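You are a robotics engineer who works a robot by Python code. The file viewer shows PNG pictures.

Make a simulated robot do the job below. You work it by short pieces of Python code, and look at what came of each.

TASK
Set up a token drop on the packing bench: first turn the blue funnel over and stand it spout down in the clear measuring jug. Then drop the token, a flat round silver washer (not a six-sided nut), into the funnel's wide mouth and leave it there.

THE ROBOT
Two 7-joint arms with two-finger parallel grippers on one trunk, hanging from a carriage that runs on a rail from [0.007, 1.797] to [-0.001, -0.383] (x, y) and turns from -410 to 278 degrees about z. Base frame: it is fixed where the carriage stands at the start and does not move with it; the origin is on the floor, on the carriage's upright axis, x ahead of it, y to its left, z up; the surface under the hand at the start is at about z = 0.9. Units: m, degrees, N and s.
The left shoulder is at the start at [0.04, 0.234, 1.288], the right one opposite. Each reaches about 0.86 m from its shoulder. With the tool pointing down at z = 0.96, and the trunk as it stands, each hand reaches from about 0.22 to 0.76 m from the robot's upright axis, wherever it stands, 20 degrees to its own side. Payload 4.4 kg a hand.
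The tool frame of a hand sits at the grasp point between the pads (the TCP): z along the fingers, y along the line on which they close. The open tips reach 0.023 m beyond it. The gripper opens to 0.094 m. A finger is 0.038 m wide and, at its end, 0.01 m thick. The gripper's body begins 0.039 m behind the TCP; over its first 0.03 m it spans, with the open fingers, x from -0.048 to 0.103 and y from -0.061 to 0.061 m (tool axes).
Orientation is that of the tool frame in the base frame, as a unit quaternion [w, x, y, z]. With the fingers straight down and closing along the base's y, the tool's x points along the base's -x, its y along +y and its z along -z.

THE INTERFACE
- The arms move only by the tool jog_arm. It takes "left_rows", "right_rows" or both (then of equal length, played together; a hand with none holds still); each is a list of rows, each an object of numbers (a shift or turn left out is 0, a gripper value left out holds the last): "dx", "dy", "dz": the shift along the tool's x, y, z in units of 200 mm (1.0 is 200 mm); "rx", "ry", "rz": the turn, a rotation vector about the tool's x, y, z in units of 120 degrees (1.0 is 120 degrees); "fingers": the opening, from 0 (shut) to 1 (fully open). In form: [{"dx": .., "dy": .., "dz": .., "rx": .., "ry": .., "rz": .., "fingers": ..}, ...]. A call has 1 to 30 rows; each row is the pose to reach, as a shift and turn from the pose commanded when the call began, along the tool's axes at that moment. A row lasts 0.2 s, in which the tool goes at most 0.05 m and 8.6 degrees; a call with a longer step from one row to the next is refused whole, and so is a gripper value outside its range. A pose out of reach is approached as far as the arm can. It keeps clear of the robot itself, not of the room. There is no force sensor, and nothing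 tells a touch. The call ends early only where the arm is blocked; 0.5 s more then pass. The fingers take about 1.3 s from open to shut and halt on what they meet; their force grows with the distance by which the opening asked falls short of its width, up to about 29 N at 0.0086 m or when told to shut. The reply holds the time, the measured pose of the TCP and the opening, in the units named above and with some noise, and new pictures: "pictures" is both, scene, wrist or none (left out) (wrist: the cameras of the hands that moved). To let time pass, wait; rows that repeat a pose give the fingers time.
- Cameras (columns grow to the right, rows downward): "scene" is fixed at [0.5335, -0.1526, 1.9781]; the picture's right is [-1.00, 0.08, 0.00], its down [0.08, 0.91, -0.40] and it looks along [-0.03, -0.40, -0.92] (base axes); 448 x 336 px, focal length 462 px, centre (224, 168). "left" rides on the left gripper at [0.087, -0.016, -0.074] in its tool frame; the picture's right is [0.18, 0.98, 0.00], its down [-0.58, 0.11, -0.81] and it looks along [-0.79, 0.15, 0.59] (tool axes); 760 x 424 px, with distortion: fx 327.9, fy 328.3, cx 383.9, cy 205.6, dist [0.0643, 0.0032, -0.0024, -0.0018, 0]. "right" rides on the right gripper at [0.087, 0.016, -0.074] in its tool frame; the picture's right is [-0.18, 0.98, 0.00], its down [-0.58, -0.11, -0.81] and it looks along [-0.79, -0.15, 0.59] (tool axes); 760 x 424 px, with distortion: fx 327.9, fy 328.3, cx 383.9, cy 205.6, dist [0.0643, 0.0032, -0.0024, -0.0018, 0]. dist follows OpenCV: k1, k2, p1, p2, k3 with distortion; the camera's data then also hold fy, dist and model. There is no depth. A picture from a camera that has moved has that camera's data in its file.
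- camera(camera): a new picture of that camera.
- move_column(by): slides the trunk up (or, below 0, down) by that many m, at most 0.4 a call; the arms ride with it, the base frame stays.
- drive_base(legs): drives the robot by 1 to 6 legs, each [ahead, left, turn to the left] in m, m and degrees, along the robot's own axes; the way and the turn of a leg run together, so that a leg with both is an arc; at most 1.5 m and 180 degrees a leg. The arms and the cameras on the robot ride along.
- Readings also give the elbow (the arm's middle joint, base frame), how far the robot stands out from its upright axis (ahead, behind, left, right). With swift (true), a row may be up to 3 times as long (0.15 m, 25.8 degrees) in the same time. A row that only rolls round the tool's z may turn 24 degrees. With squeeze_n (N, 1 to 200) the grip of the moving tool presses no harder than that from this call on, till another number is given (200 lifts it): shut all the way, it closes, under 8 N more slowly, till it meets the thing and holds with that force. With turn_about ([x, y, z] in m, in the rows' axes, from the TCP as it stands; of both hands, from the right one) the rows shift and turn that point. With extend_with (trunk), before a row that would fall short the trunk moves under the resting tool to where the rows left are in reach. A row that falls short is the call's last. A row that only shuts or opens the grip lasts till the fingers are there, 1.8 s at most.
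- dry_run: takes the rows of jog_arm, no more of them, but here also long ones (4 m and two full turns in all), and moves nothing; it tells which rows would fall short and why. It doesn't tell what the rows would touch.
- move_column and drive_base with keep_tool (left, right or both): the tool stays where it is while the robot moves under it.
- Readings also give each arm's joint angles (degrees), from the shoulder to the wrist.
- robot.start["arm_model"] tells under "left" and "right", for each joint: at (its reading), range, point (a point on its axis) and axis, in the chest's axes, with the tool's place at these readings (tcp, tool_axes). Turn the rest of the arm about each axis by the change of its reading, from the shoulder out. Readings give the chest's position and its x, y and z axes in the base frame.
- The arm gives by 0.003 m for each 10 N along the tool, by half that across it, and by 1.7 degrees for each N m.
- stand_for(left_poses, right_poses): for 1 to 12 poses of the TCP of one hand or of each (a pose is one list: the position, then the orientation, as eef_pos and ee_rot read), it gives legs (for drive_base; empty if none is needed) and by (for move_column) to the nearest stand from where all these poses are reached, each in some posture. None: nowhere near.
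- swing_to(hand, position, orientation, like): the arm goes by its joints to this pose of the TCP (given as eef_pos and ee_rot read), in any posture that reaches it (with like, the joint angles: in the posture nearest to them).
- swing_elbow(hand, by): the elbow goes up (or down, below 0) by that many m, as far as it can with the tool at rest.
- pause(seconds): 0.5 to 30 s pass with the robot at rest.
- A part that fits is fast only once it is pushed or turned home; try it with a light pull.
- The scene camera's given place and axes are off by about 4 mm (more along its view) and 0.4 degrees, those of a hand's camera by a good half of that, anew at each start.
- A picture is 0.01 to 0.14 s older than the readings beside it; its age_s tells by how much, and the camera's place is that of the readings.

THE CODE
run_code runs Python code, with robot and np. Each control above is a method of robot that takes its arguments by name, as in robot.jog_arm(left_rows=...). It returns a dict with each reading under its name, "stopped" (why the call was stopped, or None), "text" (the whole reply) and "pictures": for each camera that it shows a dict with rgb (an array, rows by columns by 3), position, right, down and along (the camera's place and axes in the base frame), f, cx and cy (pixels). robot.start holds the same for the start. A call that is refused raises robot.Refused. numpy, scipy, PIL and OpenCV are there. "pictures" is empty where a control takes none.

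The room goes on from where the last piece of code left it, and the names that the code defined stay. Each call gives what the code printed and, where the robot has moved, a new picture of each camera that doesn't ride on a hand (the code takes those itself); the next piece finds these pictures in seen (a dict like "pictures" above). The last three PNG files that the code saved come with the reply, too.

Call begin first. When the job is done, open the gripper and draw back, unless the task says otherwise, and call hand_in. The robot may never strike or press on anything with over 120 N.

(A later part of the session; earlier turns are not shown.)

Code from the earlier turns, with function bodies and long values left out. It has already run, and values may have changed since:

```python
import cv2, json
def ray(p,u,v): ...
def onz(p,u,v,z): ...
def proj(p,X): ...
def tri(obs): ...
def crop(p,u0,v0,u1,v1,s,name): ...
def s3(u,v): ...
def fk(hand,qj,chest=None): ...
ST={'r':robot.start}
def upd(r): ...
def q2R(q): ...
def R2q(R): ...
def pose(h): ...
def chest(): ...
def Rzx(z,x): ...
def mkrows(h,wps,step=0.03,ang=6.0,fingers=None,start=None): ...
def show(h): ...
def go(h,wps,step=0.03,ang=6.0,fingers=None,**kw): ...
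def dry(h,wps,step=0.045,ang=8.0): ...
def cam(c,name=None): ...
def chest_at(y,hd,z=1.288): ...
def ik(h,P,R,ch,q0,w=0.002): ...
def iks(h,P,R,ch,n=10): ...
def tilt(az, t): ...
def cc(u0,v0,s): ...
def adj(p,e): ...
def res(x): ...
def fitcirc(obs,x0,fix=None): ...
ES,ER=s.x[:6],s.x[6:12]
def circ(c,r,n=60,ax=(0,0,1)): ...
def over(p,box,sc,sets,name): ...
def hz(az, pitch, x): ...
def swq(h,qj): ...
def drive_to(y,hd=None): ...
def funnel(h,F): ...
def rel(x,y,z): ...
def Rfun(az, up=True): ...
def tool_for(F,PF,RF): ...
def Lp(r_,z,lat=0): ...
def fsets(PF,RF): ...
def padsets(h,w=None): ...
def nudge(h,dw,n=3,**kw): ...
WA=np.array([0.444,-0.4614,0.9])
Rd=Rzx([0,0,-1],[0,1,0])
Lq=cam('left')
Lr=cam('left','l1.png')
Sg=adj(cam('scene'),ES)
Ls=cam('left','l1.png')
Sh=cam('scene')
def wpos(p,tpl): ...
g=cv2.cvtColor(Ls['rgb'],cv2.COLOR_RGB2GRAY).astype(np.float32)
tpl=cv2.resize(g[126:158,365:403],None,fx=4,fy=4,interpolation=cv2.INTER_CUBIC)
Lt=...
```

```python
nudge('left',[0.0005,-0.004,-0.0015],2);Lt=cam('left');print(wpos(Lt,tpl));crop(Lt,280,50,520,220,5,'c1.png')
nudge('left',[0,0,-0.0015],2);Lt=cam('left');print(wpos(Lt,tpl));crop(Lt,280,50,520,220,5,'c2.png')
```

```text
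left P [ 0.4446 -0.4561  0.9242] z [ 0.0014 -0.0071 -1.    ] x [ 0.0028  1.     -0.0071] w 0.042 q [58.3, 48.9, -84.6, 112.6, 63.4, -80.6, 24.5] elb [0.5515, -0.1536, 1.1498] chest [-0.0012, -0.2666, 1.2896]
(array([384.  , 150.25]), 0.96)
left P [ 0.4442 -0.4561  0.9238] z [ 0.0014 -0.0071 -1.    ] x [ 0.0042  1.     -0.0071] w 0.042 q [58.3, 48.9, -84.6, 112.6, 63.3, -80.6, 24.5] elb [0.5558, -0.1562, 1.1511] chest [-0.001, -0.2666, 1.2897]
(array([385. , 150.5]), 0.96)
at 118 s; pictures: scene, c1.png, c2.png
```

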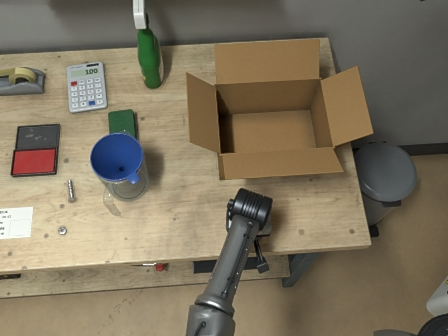

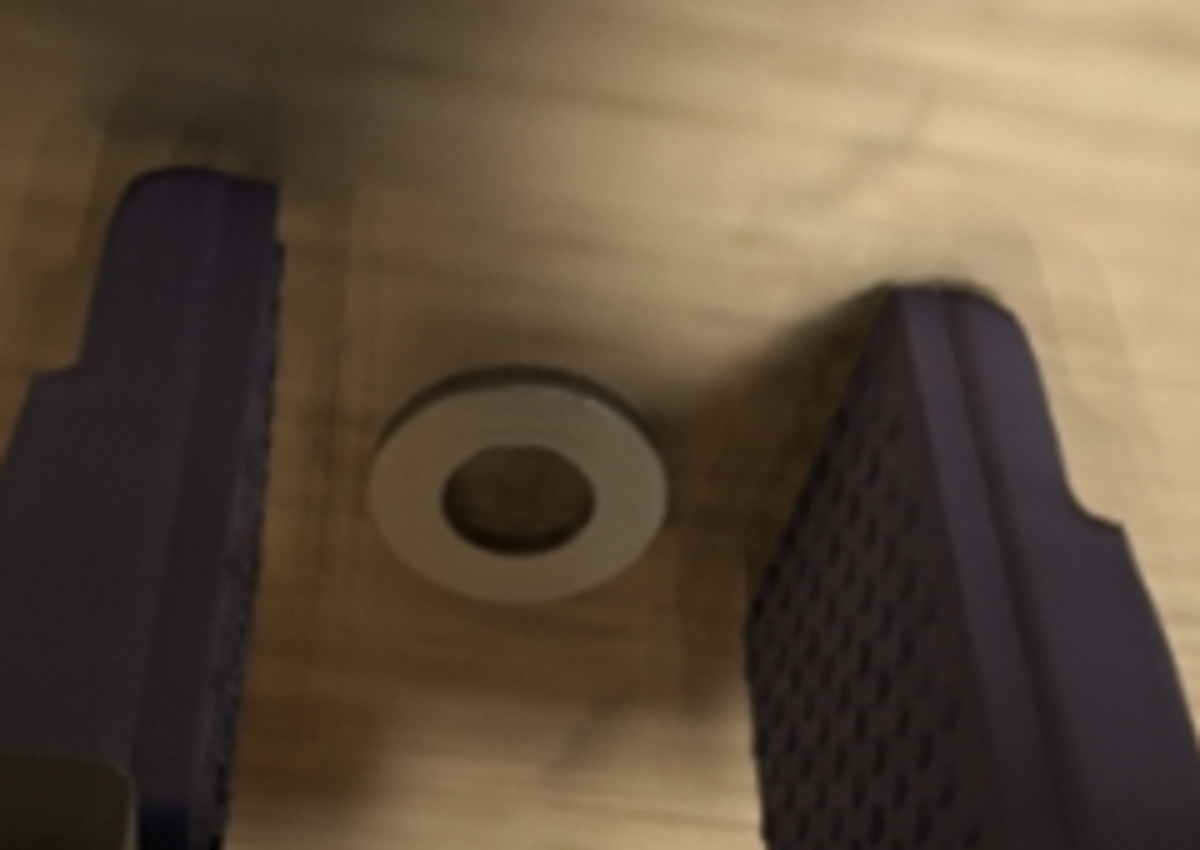

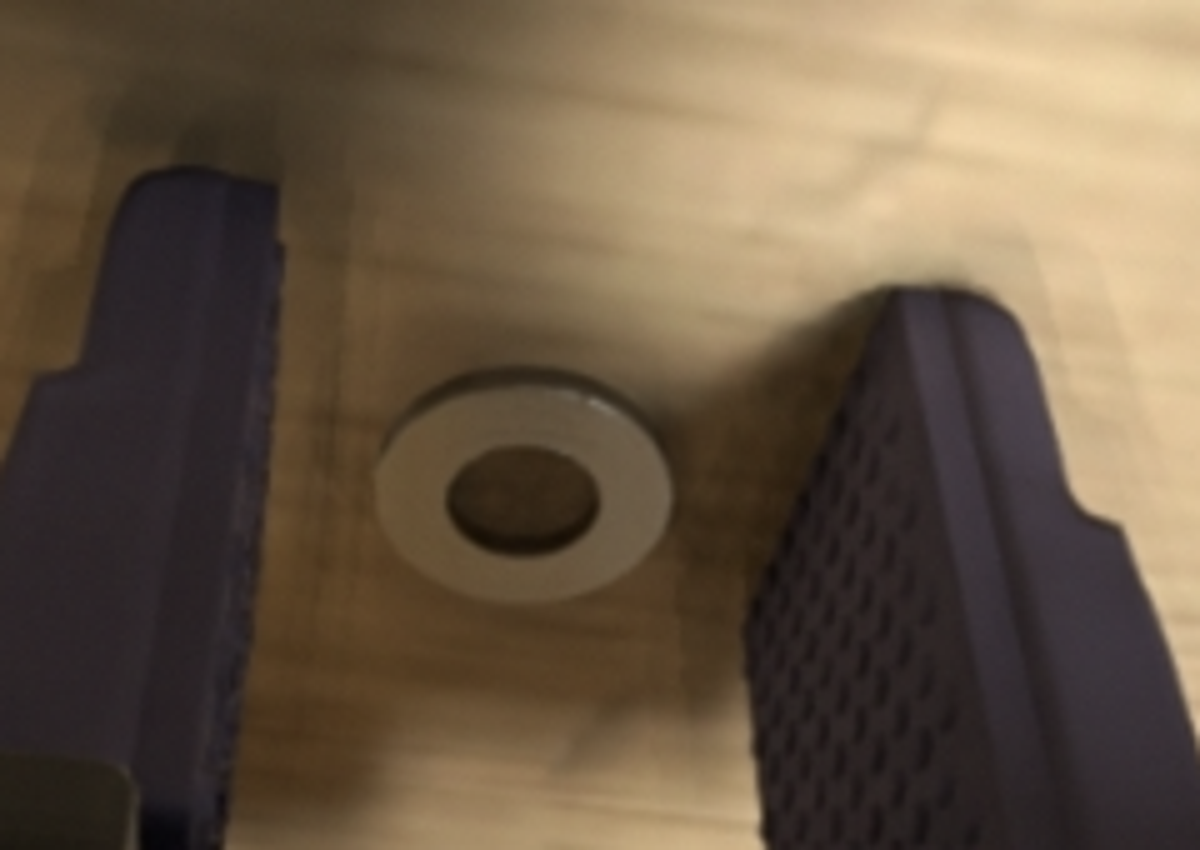

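```python
nudge('left',[0,0,0.0009],1)
r=upd(robot.jog_arm(left_rows=[dict(fingers=0.33)],squeeze_n=16))
r=upd(robot.jog_arm(left_rows=[dict(fingers=0),dict(fingers=0),dict(fingers=0)],squeeze_n=16));show('left')
Lu=cam('left');crop(Lu,280,50,520,220,5,'c1.png')
nudge('left',[0,0.004,0.02],5)
Lv=cam('left');crop(Lv,280,50,520,220,5,'c2.png')
```

```text
left P [ 0.4444 -0.4557  0.9234] z [-0.     -0.0057 -1.    ] x [ 0.0057  1.     -0.0057] w 0.0419 q [58.3, 49.0, -84.6, 112.7, 63.4, -80.6, 24.5] elb [0.553, -0.1526, 1.1474] chest [-0.0012, -0.2666, 1.2896]
left P [ 0.4444 -0.4556  0.9234] z [-0.     -0.0057 -1.    ] x [ 0.0057  1.     -0.0057] w 0.0231 q [58.2, 49.0, -84.6, 112.7, 63.4, -80.6, 24.5] elb [0.553, -0.1526, 1.1474] chest [-0.0012, -0.2666, 1.2896]
left P [ 0.4462 -0.4523  0.9428] z [-0.     -0.0057 -1.    ] x [ 0.0057  1.     -0.0057] w 0.0231 q [60.7, 50.3, -84.9, 115.1, 65.4, -81.9, 25.3] elb [0.5593, -0.15, 1.1625] chest [-0.0013, -0.2674, 1.288]
at 122 s; pictures: scene, c1.png, c2.png
```

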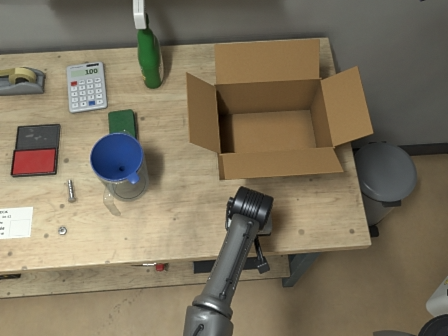

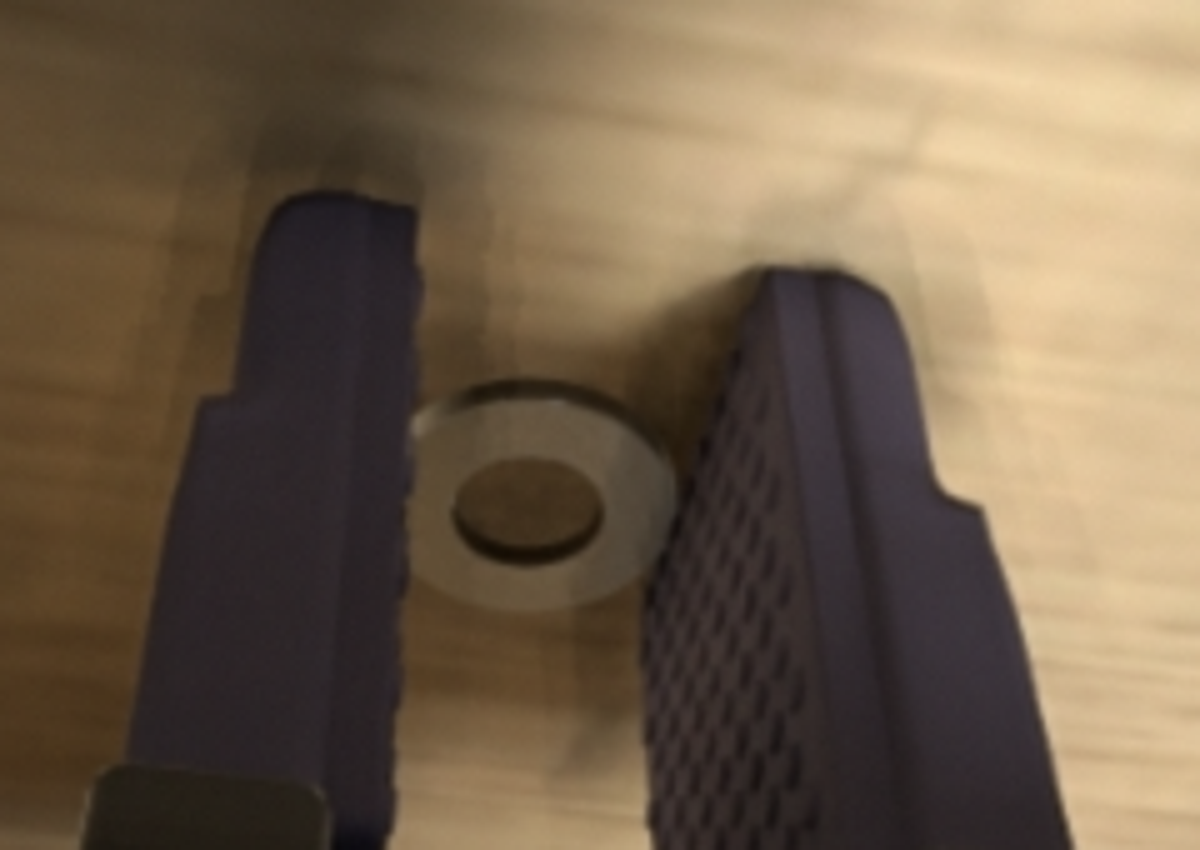

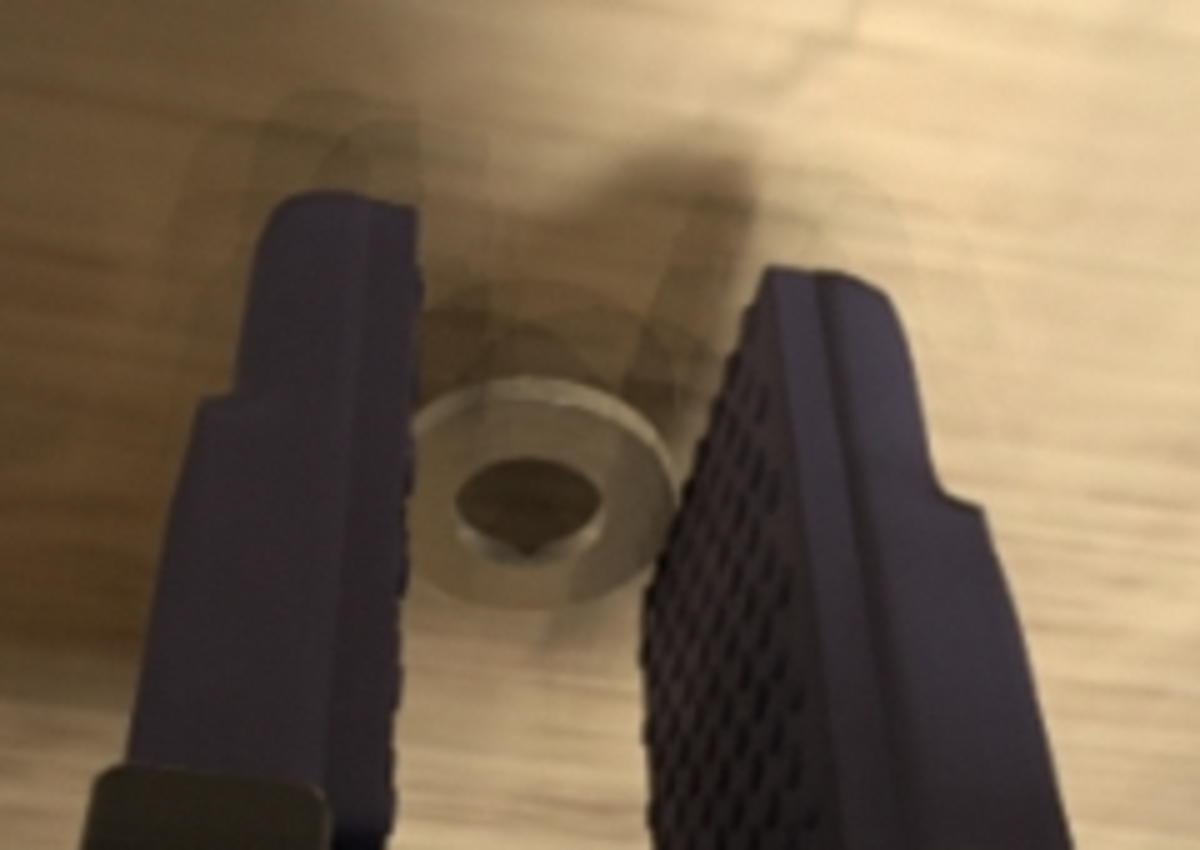

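```python
Rdrop=tilt(-55,16)
def tips(X,R): return np.array(X)-R[:,2]*0.022
FC=np.array([0.7225,-0.609,1.052])
w1=[([0.48,-0.435,0.96],Rd),([0.55,-0.435,1.0],Rd),([0.58,-0.45,1.12],tilt(-75,6))]
w2=[(tips(FC+[0,0,0.05],Rdrop),Rdrop)]
d=dry('left',w1+w2+[(tips(FC+[0,0,-0.018],Rdrop),Rdrop)])
assert 'every row' in d['text']
go('left',w1,step=0.015,ang=4)
go('left',w2,step=0.015,ang=4)
Lw=cam('left','l1.png')
over(Lw,(220,0,560,250),3,[circ(FC,0.057),circ(FC-[0,0,0.074],0.008,12)],'c1.png')
```

```text
13 every row is in reach
left P [ 0.5798 -0.4487  1.12  ] z [ 0.0262 -0.1005 -0.9946] x [-0.2597  0.9601 -0.1039] w 0.0 q [76.2, 59.7, -73.0, 106.8, 82.7, -91.2, 20.5] elb [0.574, -0.1066, 1.2456] chest [-0.0005, -0.2673, 1.2874]
left P [ 0.7194 -0.604   1.122 ] z [ 0.1579 -0.2247 -0.9615] x [-0.5538  0.7861 -0.2747] w 0.0 q [80.4, 34.2, -71.2, 56.7, 71.7, -81.3, 15.3] elb [0.5546, -0.2715, 1.2462] chest [-0.0015, -0.2669, 1.2901]
at 130 s; pictures: scene, l1.png, c1.png
```

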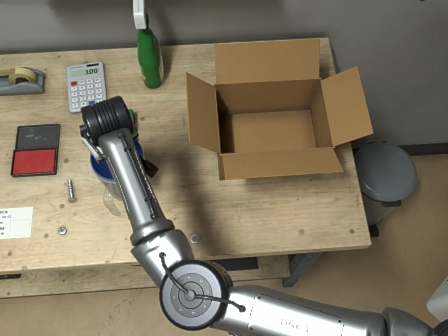

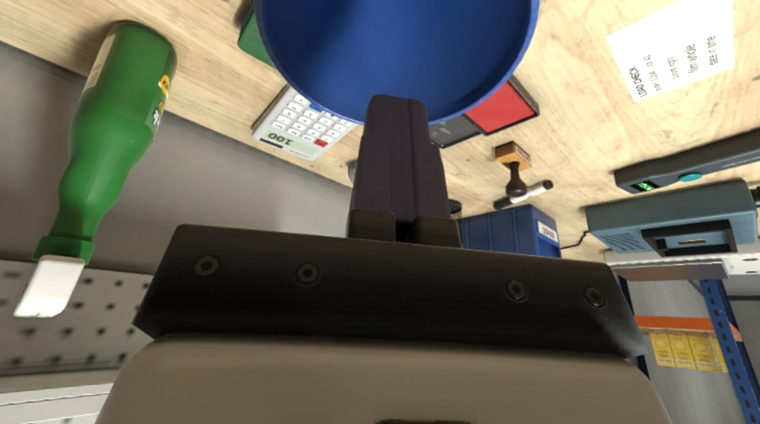

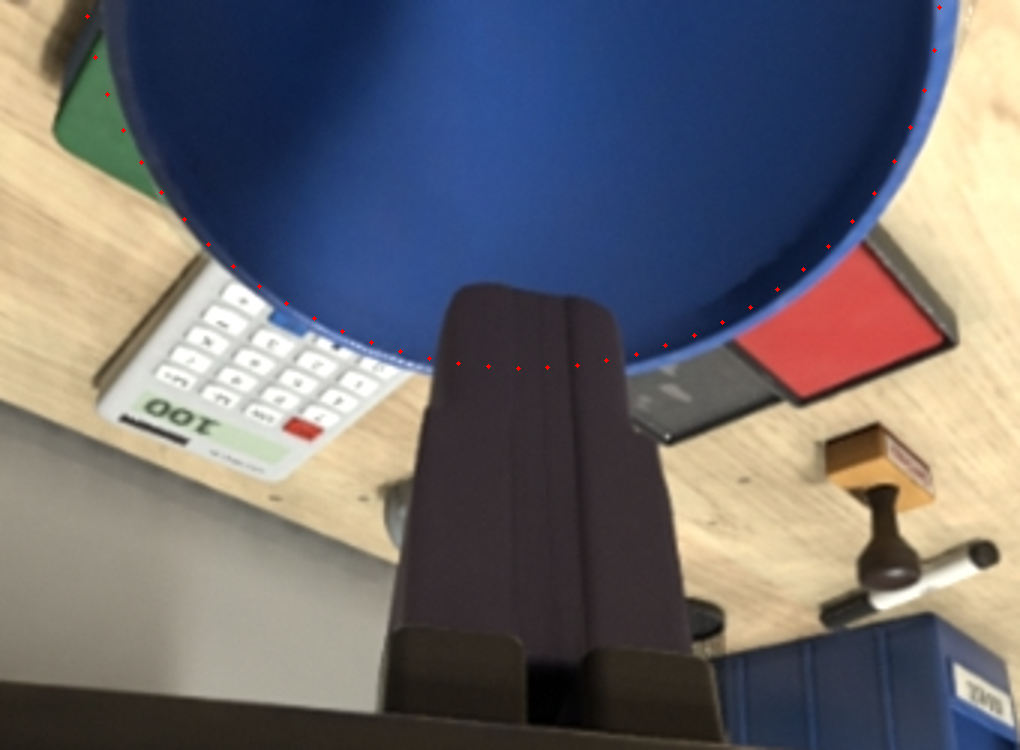

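```python
go('left',[([0.66,-0.53,1.13],tilt(-70,8)),([0.58,-0.43,1.10],Rd),([0.565,-0.40,0.98],Rd)],step=0.025,ang=5,fingers=0.45)
Lx=cam('left','l1.png')
print(onz(adj(seen['scene'],ES),195,238.5,0.902))
crop(seen['scene'],160,200,260,280,8,'c1.png')
```

```text
left P [ 0.5635 -0.4017  0.9801] z [ 0.  0. -1.] x [0.0028 1.     0.    ] w 0.0422 q [64.3, 62.5, -80.7, 107.9, 74.6, -80.7, 5.3] elb [0.5631, -0.0792, 1.2038] chest [-0.0018, -0.2669, 1.2875]
[ 0.5647 -0.4535  0.902 ]
at 133 s; pictures: scene, l1.png, c1.png
```

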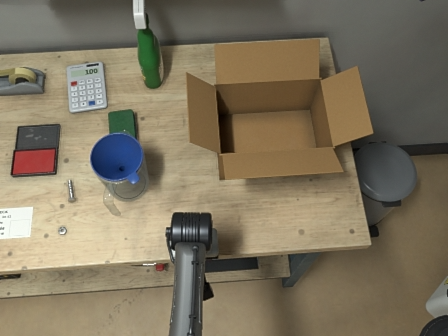

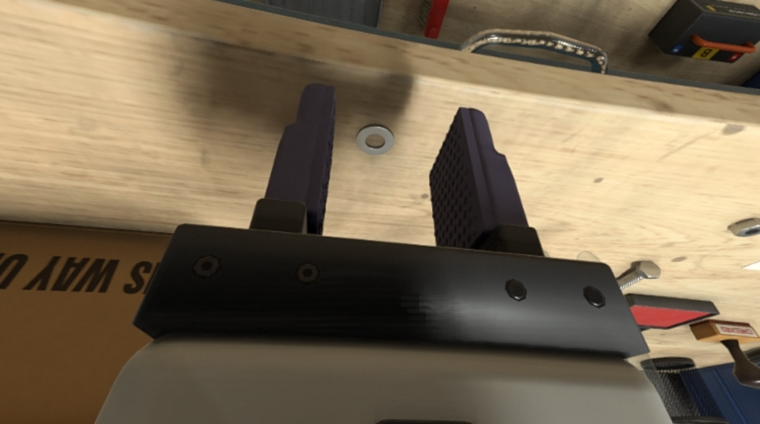

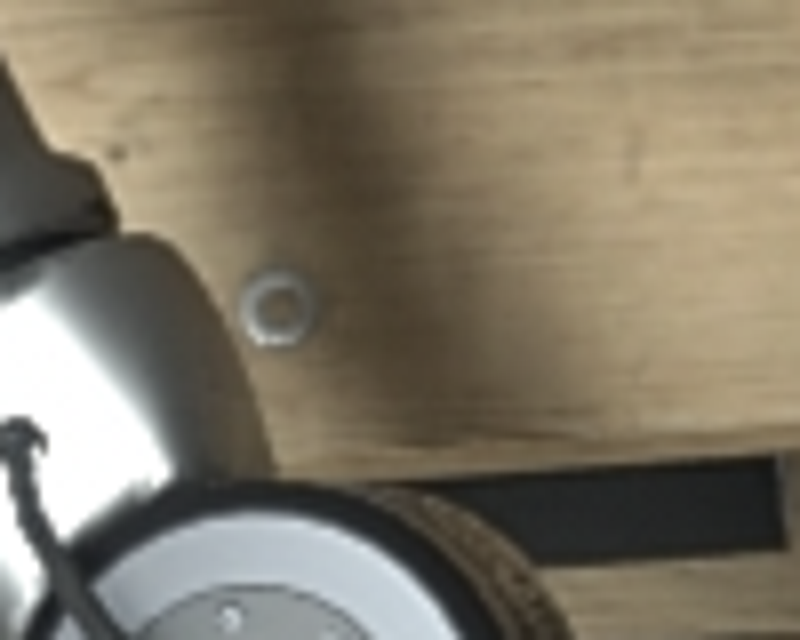

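```python
WB=onz(Lx,375.5,140,0.902);print(WB)
go('left',[([WB[0],WB[1]+0.003,0.94],Rd)],step=0.015,fingers=0.38)
go('left',[([WB[0],WB[1],0.928],Rd)],step=0.004)
Lt=cam('left');print(wpos(Lt,tpl));crop(Lt,280,50,520,220,5,'c1.png')
for dz in (0.002,0.0015,0.0015):
    nudge('left',[0,0,-dz],2);Lt=cam('left');print(wpos(Lt,tpl))
crop(Lt,280,50,520,220,5,'c2.png')
```

```text
[ 0.5677 -0.454   0.902 ]
left P [ 0.5686 -0.4512  0.9398] z [-0.0014  0.0014 -1.    ] x [-0.0028  1.      0.0014] w 0.0403 q [62.5, 53.6, -81.5, 97.4, 72.2, -78.6, 4.4] elb [0.5634, -0.1342, 1.1777] chest [-0.0019, -0.2668, 1.2875]
left P [ 0.5677 -0.4544  0.9285] z [-0.0028  0.0028 -1.    ] x [-0.0057  1.      0.0028] w 0.0356 q [61.6, 52.7, -81.8, 96.0, 71.5, -77.6, 4.2] elb [0.5621, -0.1346, 1.1723] chest [-0.0019, -0.2669, 1.2875]
(array([383.  , 136.75]), 0.94)
left P [ 0.5677 -0.4514  0.9269] z [-0.0028  0.0028 -1.    ] x [-0.0057  1.      0.0028] w 0.0356 q [61.4, 52.8, -81.8, 96.1, 71.4, -77.5, 4.2] elb [0.5605, -0.1364, 1.1705] chest [-0.0019, -0.2669, 1.2875]
(array([383.25, 139.75]), 0.95)
left P [ 0.5687 -0.4521  0.9242] z [-0.0028  0.0028 -1.    ] x [-0.0057  1.      0.0028] w 0.0356 q [61.3, 52.7, -81.8, 96.0, 71.3, -77.3, 4.2] elb [0.5605, -0.1364, 1.1705] chest [-0.0019, -0.2668, 1.2875]
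(array([382.5, 143. ]), 0.95)
left P [ 0.5689 -0.4517  0.9238] z [-0.0028  0.0028 -1.    ] x [-0.0057  1.      0.0028] w 0.0356 q [61.2, 52.7, -81.9, 95.9, 71.2, -77.2, 4.1] elb [0.5607, -0.1345, 1.1699] chest [-0.002, -0.2669, 1.2875]
(array([382.5, 145.5]), 0.95)
at 138 s; pictures: scene, c1.png, c2.png
```

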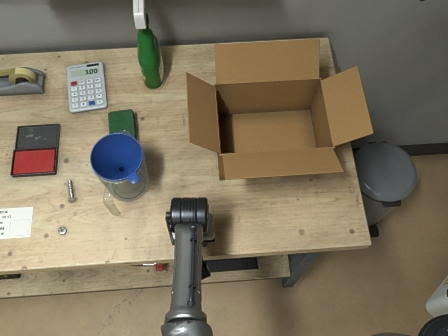

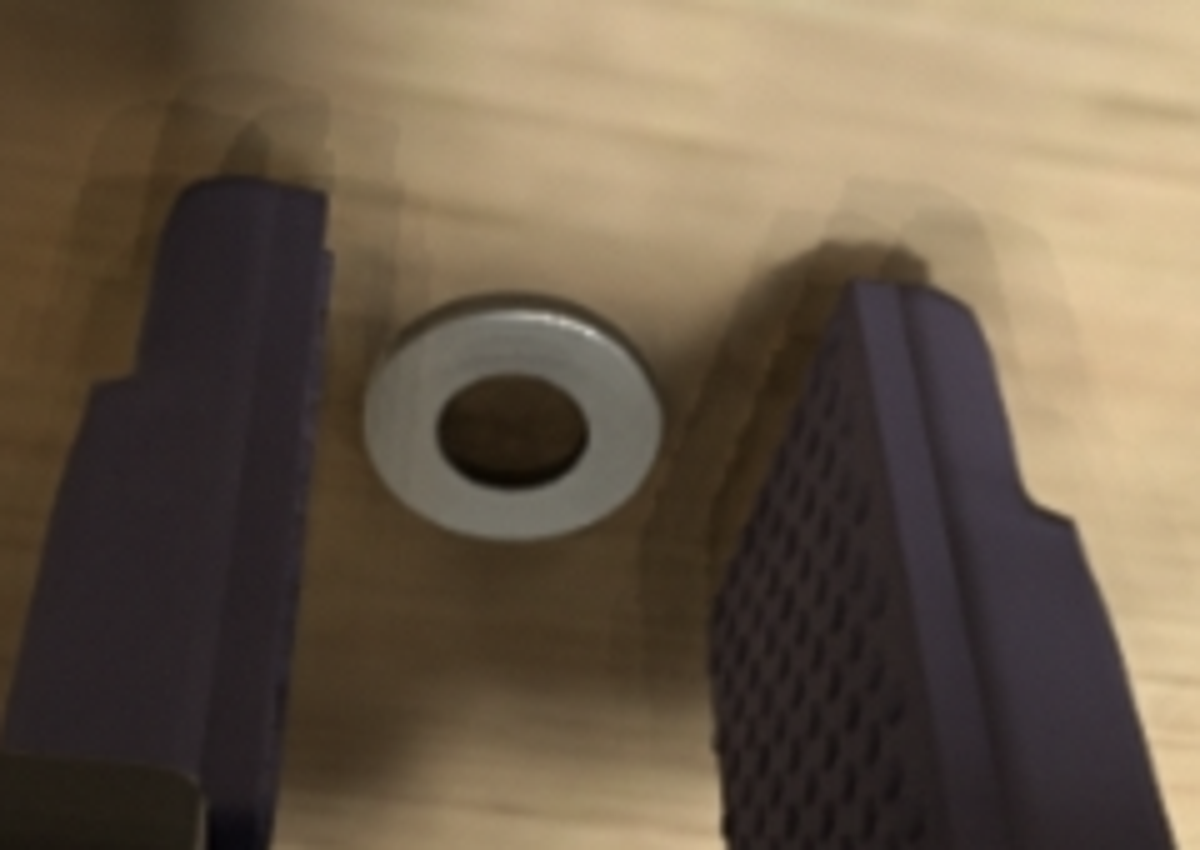

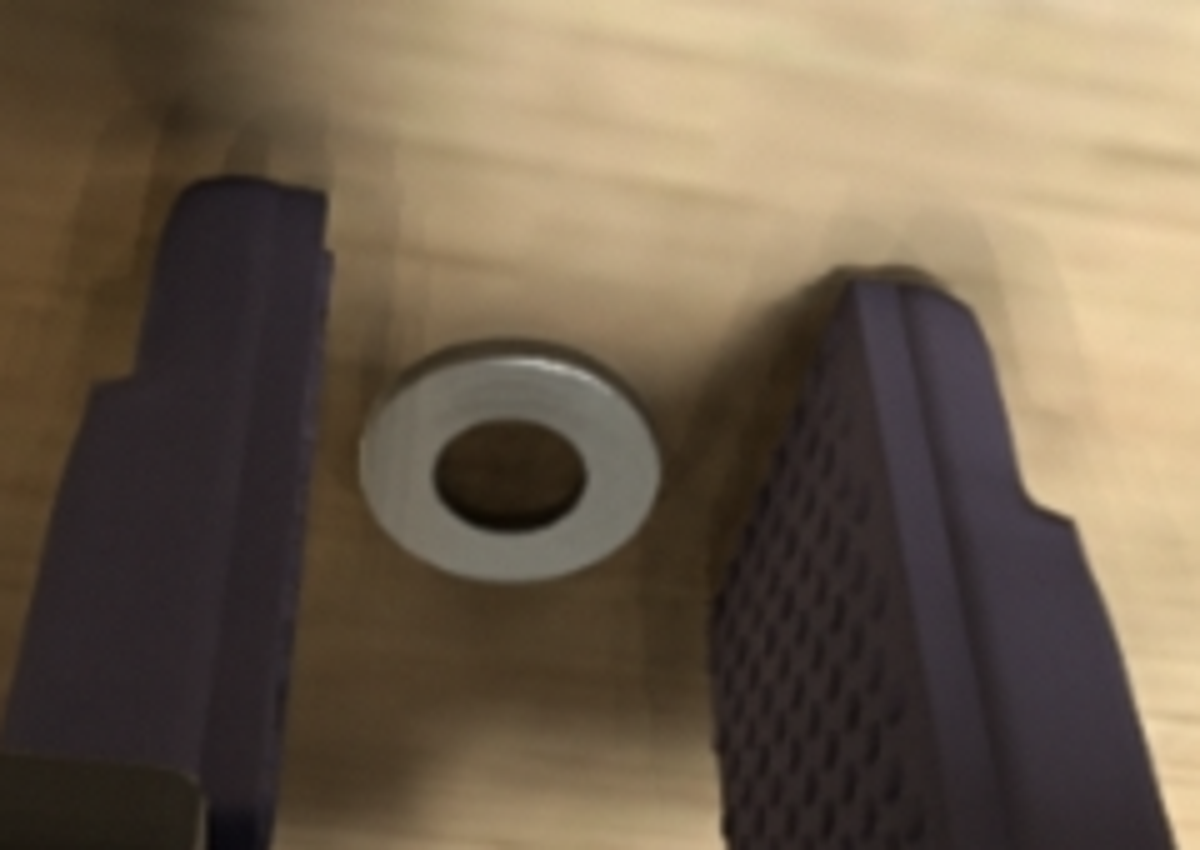

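```python
def wc(p,tp):
    g=cv2.cvtColor(p['rgb'],cv2.COLOR_RGB2GRAY).astype(np.float32)
    g=cv2.resize(g[110:190,350:420],None,fx=10,fy=10,interpolation=cv2.INTER_CUBIC)
    m=cv2.matchTemplate(g,tp,cv2.TM_CCOEFF_NORMED);_,mx,_,l=cv2.minMaxLoc(m)
    return np.array([l[0]/10+350+19,l[1]/10+110+16]),round(mx,2)
def mktp(p,u,v):
    g=cv2.cvtColor(p['rgb'],cv2.COLOR_RGB2GRAY).astype(np.float32)
    return cv2.resize(g[v-16:v+16,u-19:u+19],None,fx=10,fy=10,interpolation=cv2.INTER_CUBIC)
tp=mktp(Lt,382,145);prev=wc(Lt,tp)[0];print(prev)
still=0
for i in range(4):
    nudge('left',[0,0,-0.001],2);Lt=cam('left');c,m=wc(Lt,tp);print(c,m,c-prev)
    still=still+1 if c[1]-prev[1]<0.7 else 0;prev=c
    if still>=2:break
crop(Lt,280,50,520,220,5,'c2.png')
```

```text
[382. 145.]
left P [ 0.5683 -0.4523  0.9233] z [-0.0014  0.0042 -1.    ] x [-0.0057  1.      0.0042] w 0.0356 q [61.1, 52.5, -81.9, 95.6, 71.1, -77.1, 4.1] elb [0.5613, -0.1369, 1.1668] chest [-0.0019, -0.2668, 1.2875]
[382.1 145.6] 1.0 [0.1 0.6]
left P [ 0.5684 -0.4523  0.9233] z [-0.0014  0.0014 -1.    ] x [-0.0057  1.      0.0014] w 0.0352 q [61.1, 52.5, -81.9, 95.7, 71.0, -77.0, 4.1] elb [0.5613, -0.1369, 1.1668] chest [-0.0019, -0.2668, 1.2876]
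[381.9 145.6] 1.0 [-0.2  0. ]
at 139 s; pictures: scene, c2.png
```

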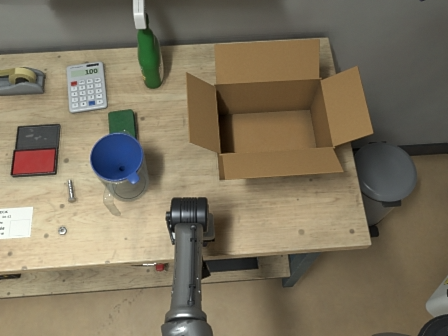

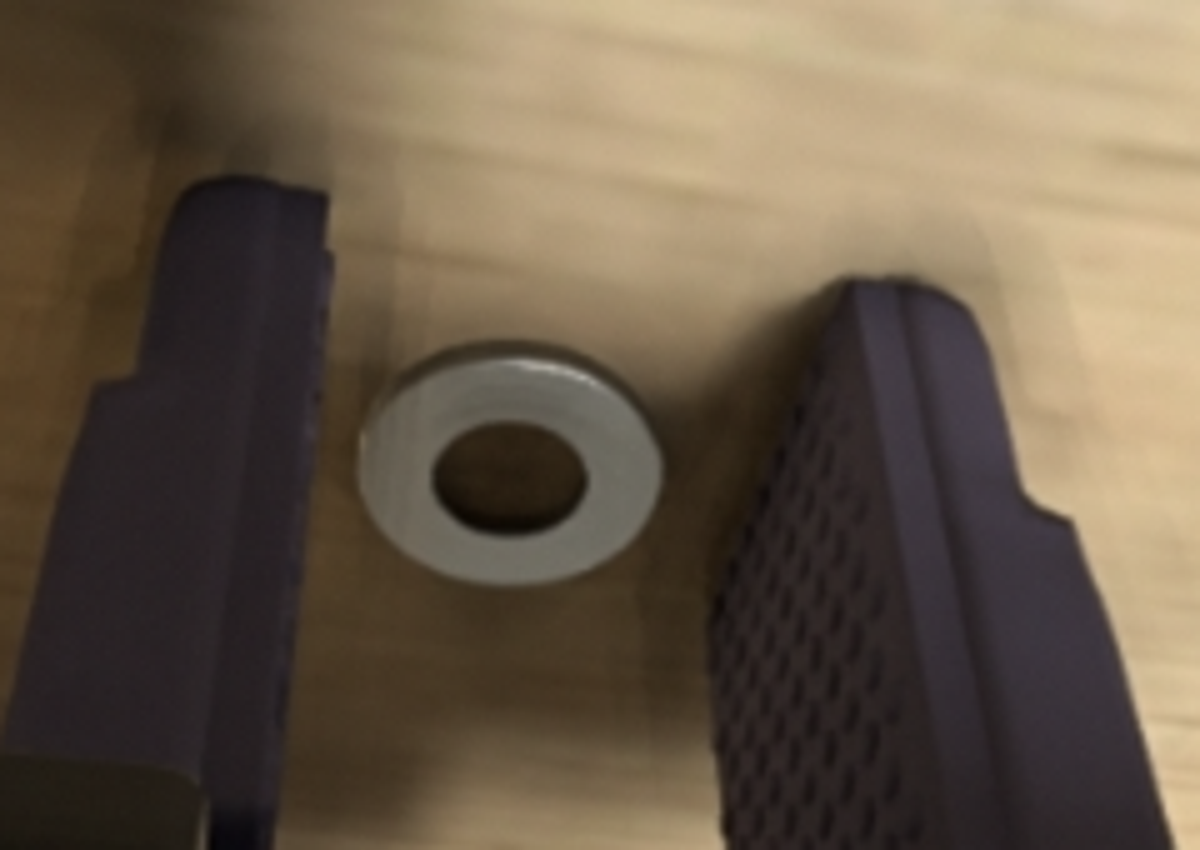

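```python
r=upd(robot.jog_arm(left_rows=[dict(fingers=0)]*3,squeeze_n=7));show('left')
r=upd(robot.pause(seconds=0.5));show('left')
Lu=cam('left');crop(Lu,310,80,470,200,7,'c1.png')
c,m=wc(Lu,tp);print(c,m);tp2=mktp(Lu,int(round(c[0])),int(round(c[1])));print(wc(Lu,tp2))
nudge('left',[0,0,0.0055],3)
for i in range(6):
    Lv=cam('left');print(ST['r']['time'],ST['r']['left_grip_width'],wc(Lv,tp2))
    if i==0: crop(Lv,310,80,470,200,7,'c2.png')
    r=upd(robot.pause(seconds=2))
crop(Lv,310,80,470,200,7,'c3.png')
```

```text
left P [ 0.5681 -0.4521  0.9232] z [-0.0014 -0.0014 -1.    ] x [ 0.0014  1.     -0.0014] w 0.0234 q [61.0, 52.6, -81.9, 95.8, 70.9, -76.9, 3.9] elb [0.5613, -0.1369, 1.1668] chest [-0.0018, -0.2669, 1.2875]
left P [ 0.5681 -0.4521  0.9232] z [-0.0014 -0.0014 -1.    ] x [ 0.0014  1.     -0.0014] w 0.0234 q [61.0, 52.6, -81.9, 95.8, 70.9, -76.9, 3.9] elb [0.5613, -0.1369, 1.1668] chest [-0.0018, -0.2669, 1.2875]
[387.1 146.9] 0.97
(array([387., 147.]), 1.0)
left P [ 0.5682 -0.4524  0.9282] z [-0.0014 -0.0014 -1.    ] x [ 0.0014  1.     -0.0014] w 0.0234 q [61.3, 52.8, -81.7, 96.3, 71.1, -77.4, 4.0] elb [0.5603, -0.1326, 1.1698] chest [-0.0019, -0.2668, 1.2875]
142.0 0.0234 (array([387. , 146.7]), 0.95)
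144.0 0.0234 (array([387. , 146.6]), 0.95)
146.0 0.0234 (array([387. , 146.6]), 0.95)
148.0 0.0234 (array([387. , 146.7]), 0.95)
150.0 0.0234 (array([387. , 146.6]), 0.95)
152.0 0.0234 (array([387. , 146.6]), 0.95)
at 154 s; pictures: scene, c1.png, c2.png, c3.png
```

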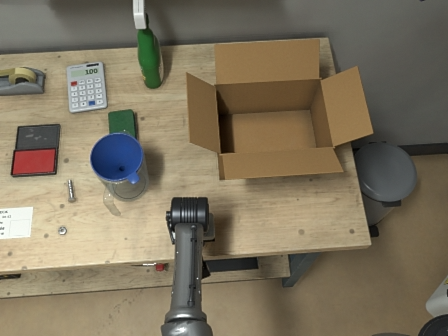

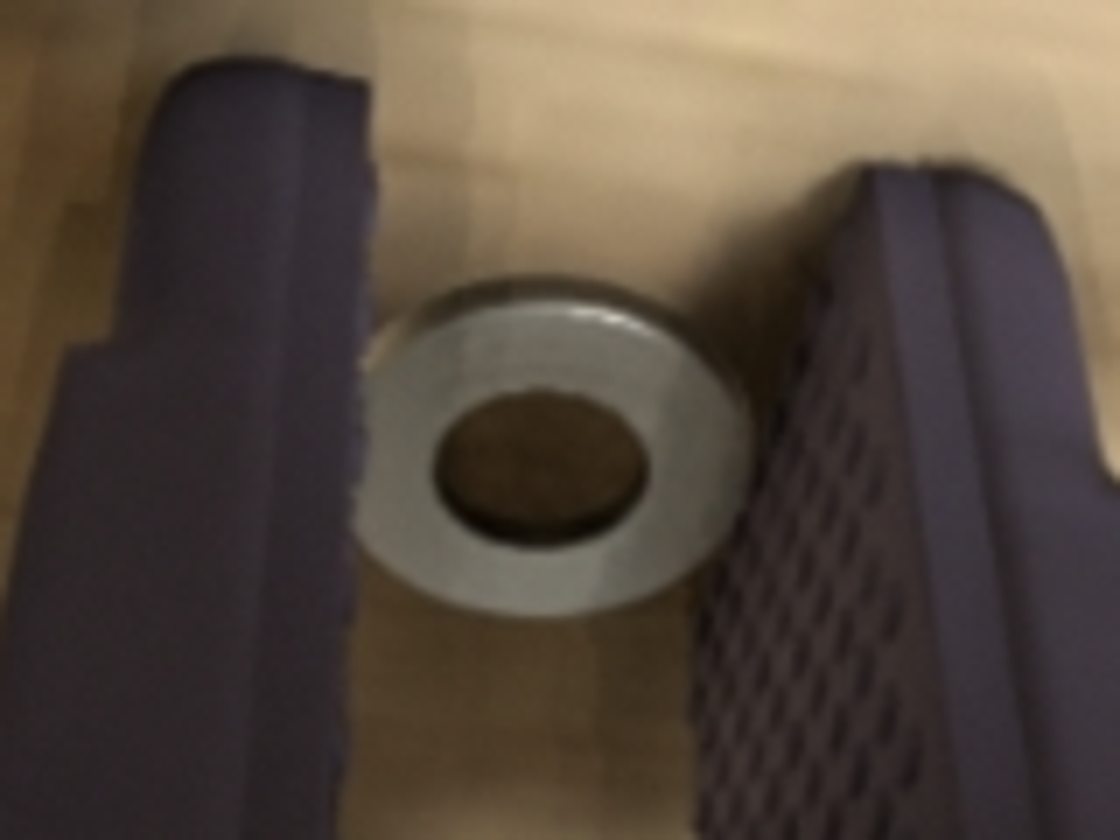

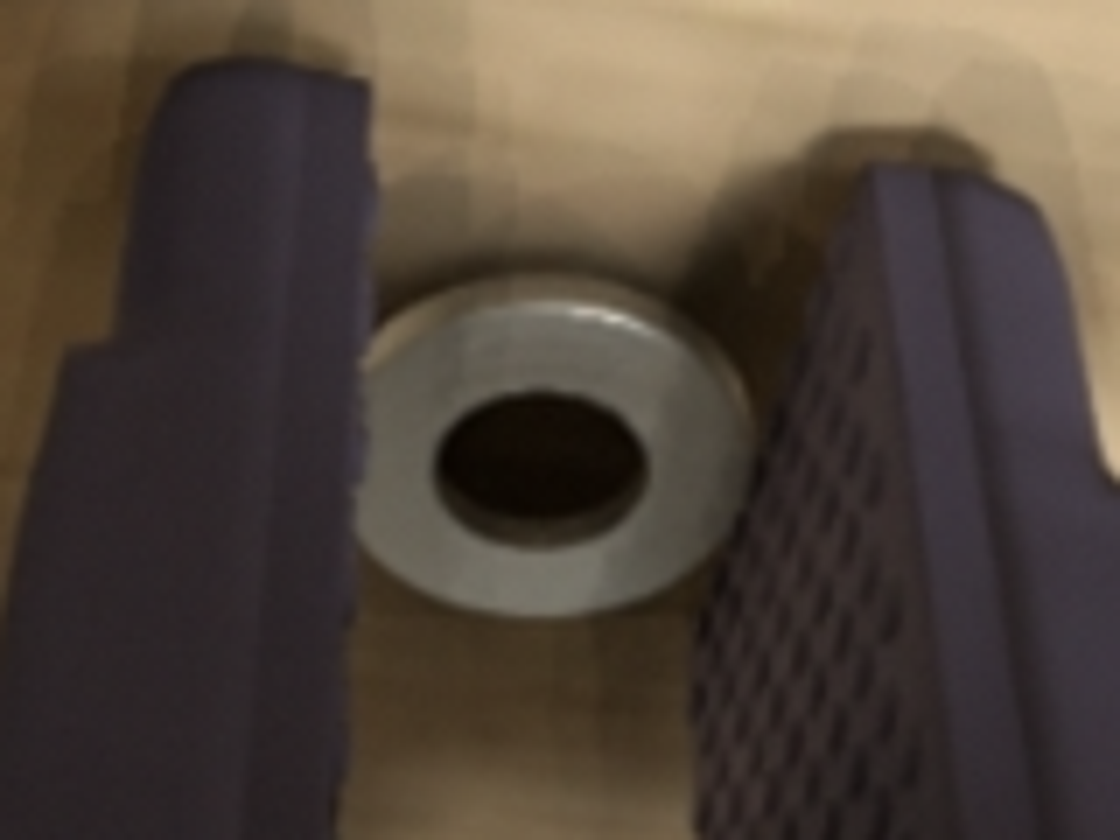

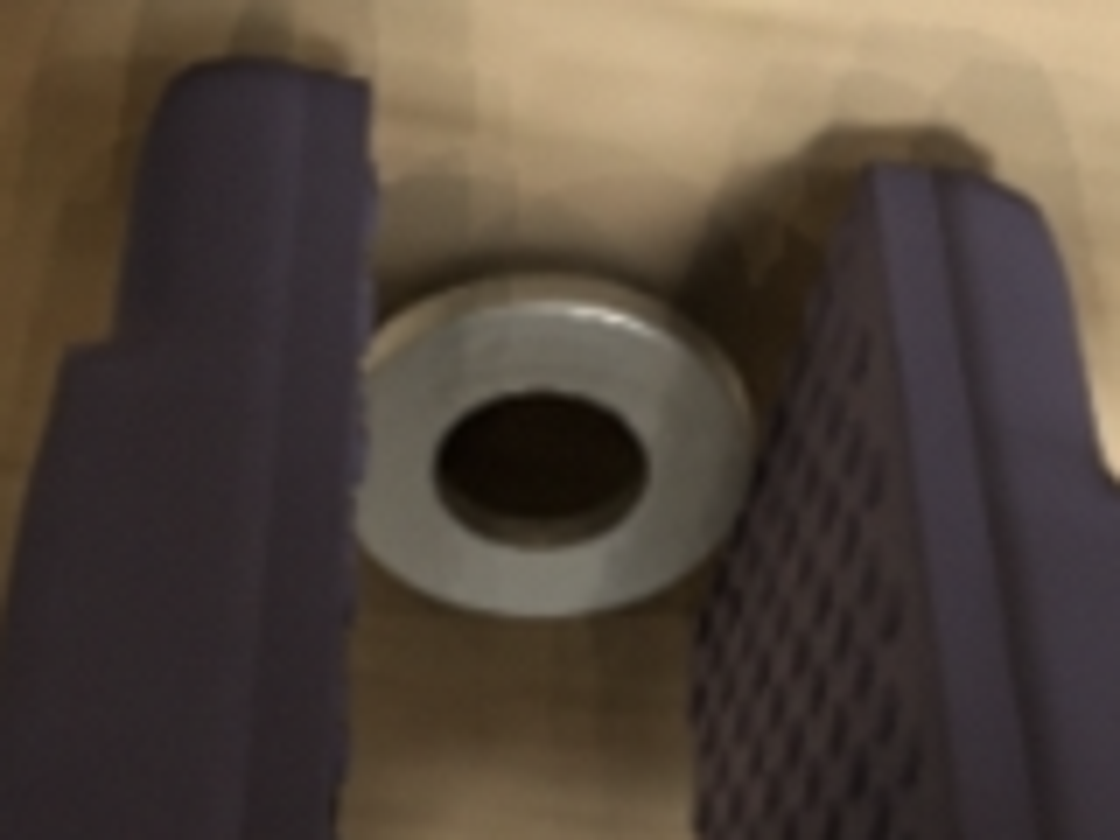

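```python
def chk(): 
    p=cam('left');print('   washer',ST['r']['left_grip_width'],wc(p,tp2));return p
go('left',[([0.59,-0.50,0.929],Rd)],step=0.012);chk()
go('left',[([0.59,-0.50,0.94],Rd),([0.59,-0.50,0.93],Rd),([0.585,-0.47,0.932],tilt(-78,0)),([0.59,-0.50,0.932],Rd)],step=0.015,ang=4);p=chk()
crop(p,310,80,470,200,7,'c1.png')
```

```text
left P [ 0.5904 -0.5009  0.9307] z [-0.0014 -0.0014 -1.    ] x [ 0.0014  1.     -0.0014] w 0.0234 q [63.9, 45.6, -81.6, 84.9, 72.8, -78.1, -0.6] elb [0.5553, -0.1867, 1.167] chest [-0.0007, -0.2677, 1.2883]
   washer 0.0234 (array([386.8, 145.3]), 0.87)
left P [ 0.5888 -0.4997  0.9304] z [ 0.0014  0.0042 -1.    ] x [-0.0057  1.      0.0042] w 0.0234 q [64.3, 45.7, -82.4, 85.2, 72.8, -77.9, 0.3] elb [0.5583, -0.1833, 1.1683] chest [-0.0007, -0.2679, 1.2882]
   washer 0.0234 (array([387., 146.]), 0.89)
at 158 s; pictures: scene, c1.png
```

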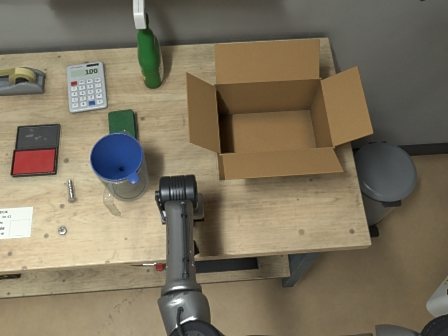

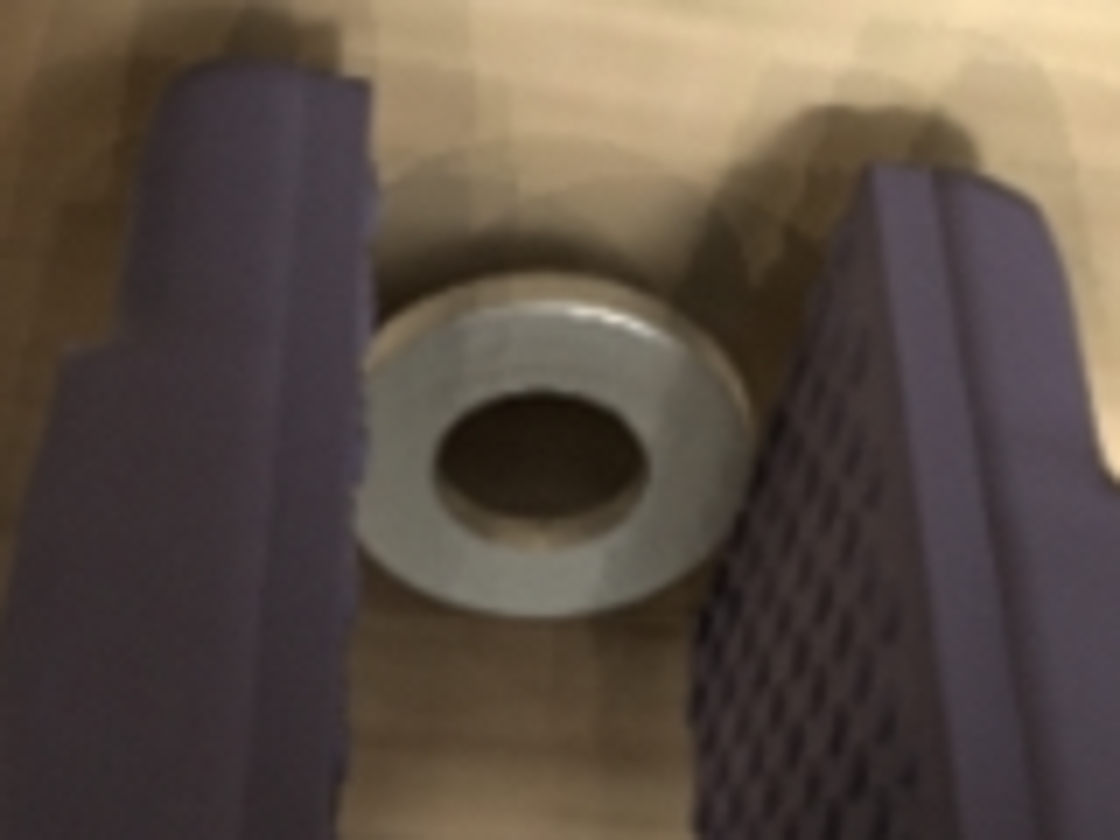

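```python
go('left',[([0.589,-0.50,1.0],Rd)],step=0.01);chk()
assert ST['r']['left_grip_width']>0.02
go('left',[([0.59,-0.50,1.10],Rd)],step=0.012);p=chk()
assert ST['r']['left_grip_width']>0.02
go('left',[(tips(FC+[0,0,0.03],Rdrop),Rdrop)],step=0.012,ang=3);p=chk()
over(p,(220,0,560,250),3,[circ(FC,0.057),circ(FC-[0,0,0.074],0.008,12)],'c1.png')
```

```text
left P [ 0.59   -0.5004  0.9995] z [ 0.0042  0.0014 -1.    ] x [0.0028 1.     0.0014] w 0.0234 q [69.1, 48.1, -79.4, 90.5, 76.0, -85.2, 1.4] elb [0.5656, -0.1755, 1.1949] chest [-0.0006, -0.2678, 1.2882]
   washer 0.0234 (array([382.2, 157.4]), 0.41)
left P [ 0.5903 -0.4995  1.0985] z [ 0.0042  0.0042 -1.    ] x [0.0028 1.     0.0042] w 0.0234 q [78.1, 49.8, -76.7, 94.2, 82.5, -94.9, 2.8] elb [0.5765, -0.173, 1.2381] chest [-0.0012, -0.2677, 1.2866]
   washer 0.0234 (array([382.9, 127.8]), 0.47)
left P [ 0.7189 -0.6033  1.1033] z [ 0.153  -0.2337 -0.9602] x [-0.5519  0.7858 -0.2792] w 0.0234 q [79.8, 34.9, -72.7, 57.3, 73.0, -79.2, 15.6] elb [0.5561, -0.2716, 1.2382] chest [-0.0011, -0.2678, 1.2865]
   washer 0.0234 (array([386.8, 147.1]), 0.9)
at 165 s; pictures: scene, c1.png
```

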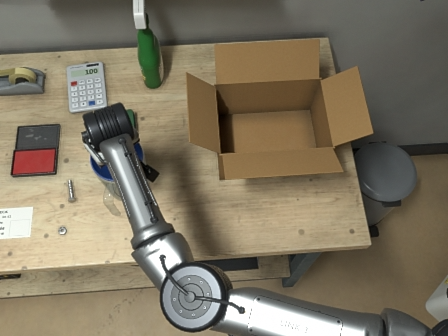

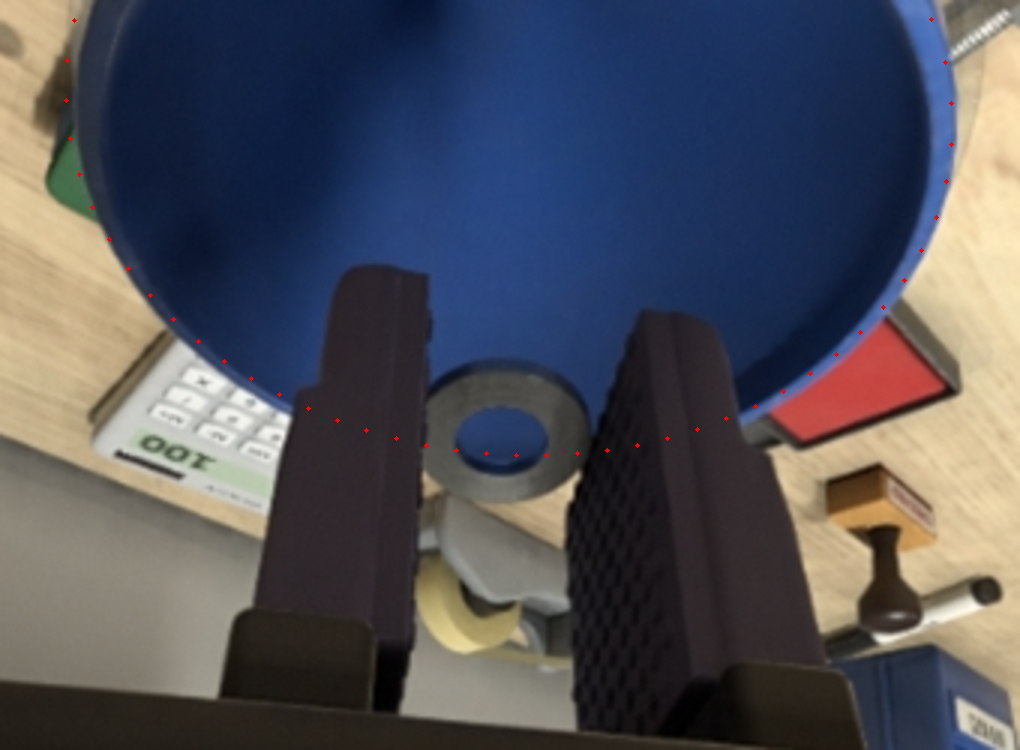

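```python
go('left',[(tips(FC+[0,0,-0.010],Rdrop),Rdrop)],step=0.008);p=chk()
crop(p,200,0,580,250,3,'c1.png')
r=upd(robot.jog_arm(left_rows=[dict(fingers=0.35)]*3));r=upd(robot.pause(seconds=1.5));show('left')
p=cam('left');crop(p,200,0,580,250,3,'c2.png')
go('left',[(tips(FC+[0,0,0.06],Rdrop),Rdrop)],step=0.012)
go('left',[([0.70,-0.575,1.13],tilt(-55,0))],step=0.02,ang=4,fingers=1.0)
Ly=cam('left','l1.png')
```

```text
left P [ 0.7186 -0.6032  1.065 ] z [ 0.1538 -0.2277 -0.9615] x [-0.5507  0.7882 -0.2747] w 0.0234 q [76.7, 33.8, -72.8, 55.4, 71.6, -76.1, 15.0] elb [0.5517, -0.2742, 1.2182] chest [-0.0012, -0.2676, 1.2865]
   washer 0.0234 (array([387. , 147.1]), 0.92)
left P [ 0.7186 -0.6033  1.065 ] z [ 0.1538 -0.2277 -0.9615] x [-0.5507  0.7882 -0.2747] w 0.0337 q [76.7, 33.8, -72.8, 55.4, 71.6, -76.1, 15.0] elb [0.5517, -0.2742, 1.2182] chest [-0.0011, -0.2677, 1.2865]
left P [ 0.719  -0.6047  1.1332] z [ 0.1648 -0.2252 -0.9603] x [-0.5576  0.7818 -0.279 ] w 0.0337 q [82.4, 34.6, -72.8, 57.2, 73.1, -81.8, 16.2] elb [0.5531, -0.2725, 1.2538] chest [-0.0014, -0.2672, 1.2864]
left P [ 0.7001 -0.5738  1.1291] z [-0.0008  0.0027 -1.    ] x [-0.571   0.821   0.0027] w 0.0942 q [83.6, 32.7, -74.0, 52.7, 78.0, -96.8, 13.2] elb [0.5544, -0.2827, 1.2574] chest [-0.0015, -0.2671, 1.2864]
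at 172 s; pictures: scene, c1.png, c2.png, l1.png
```

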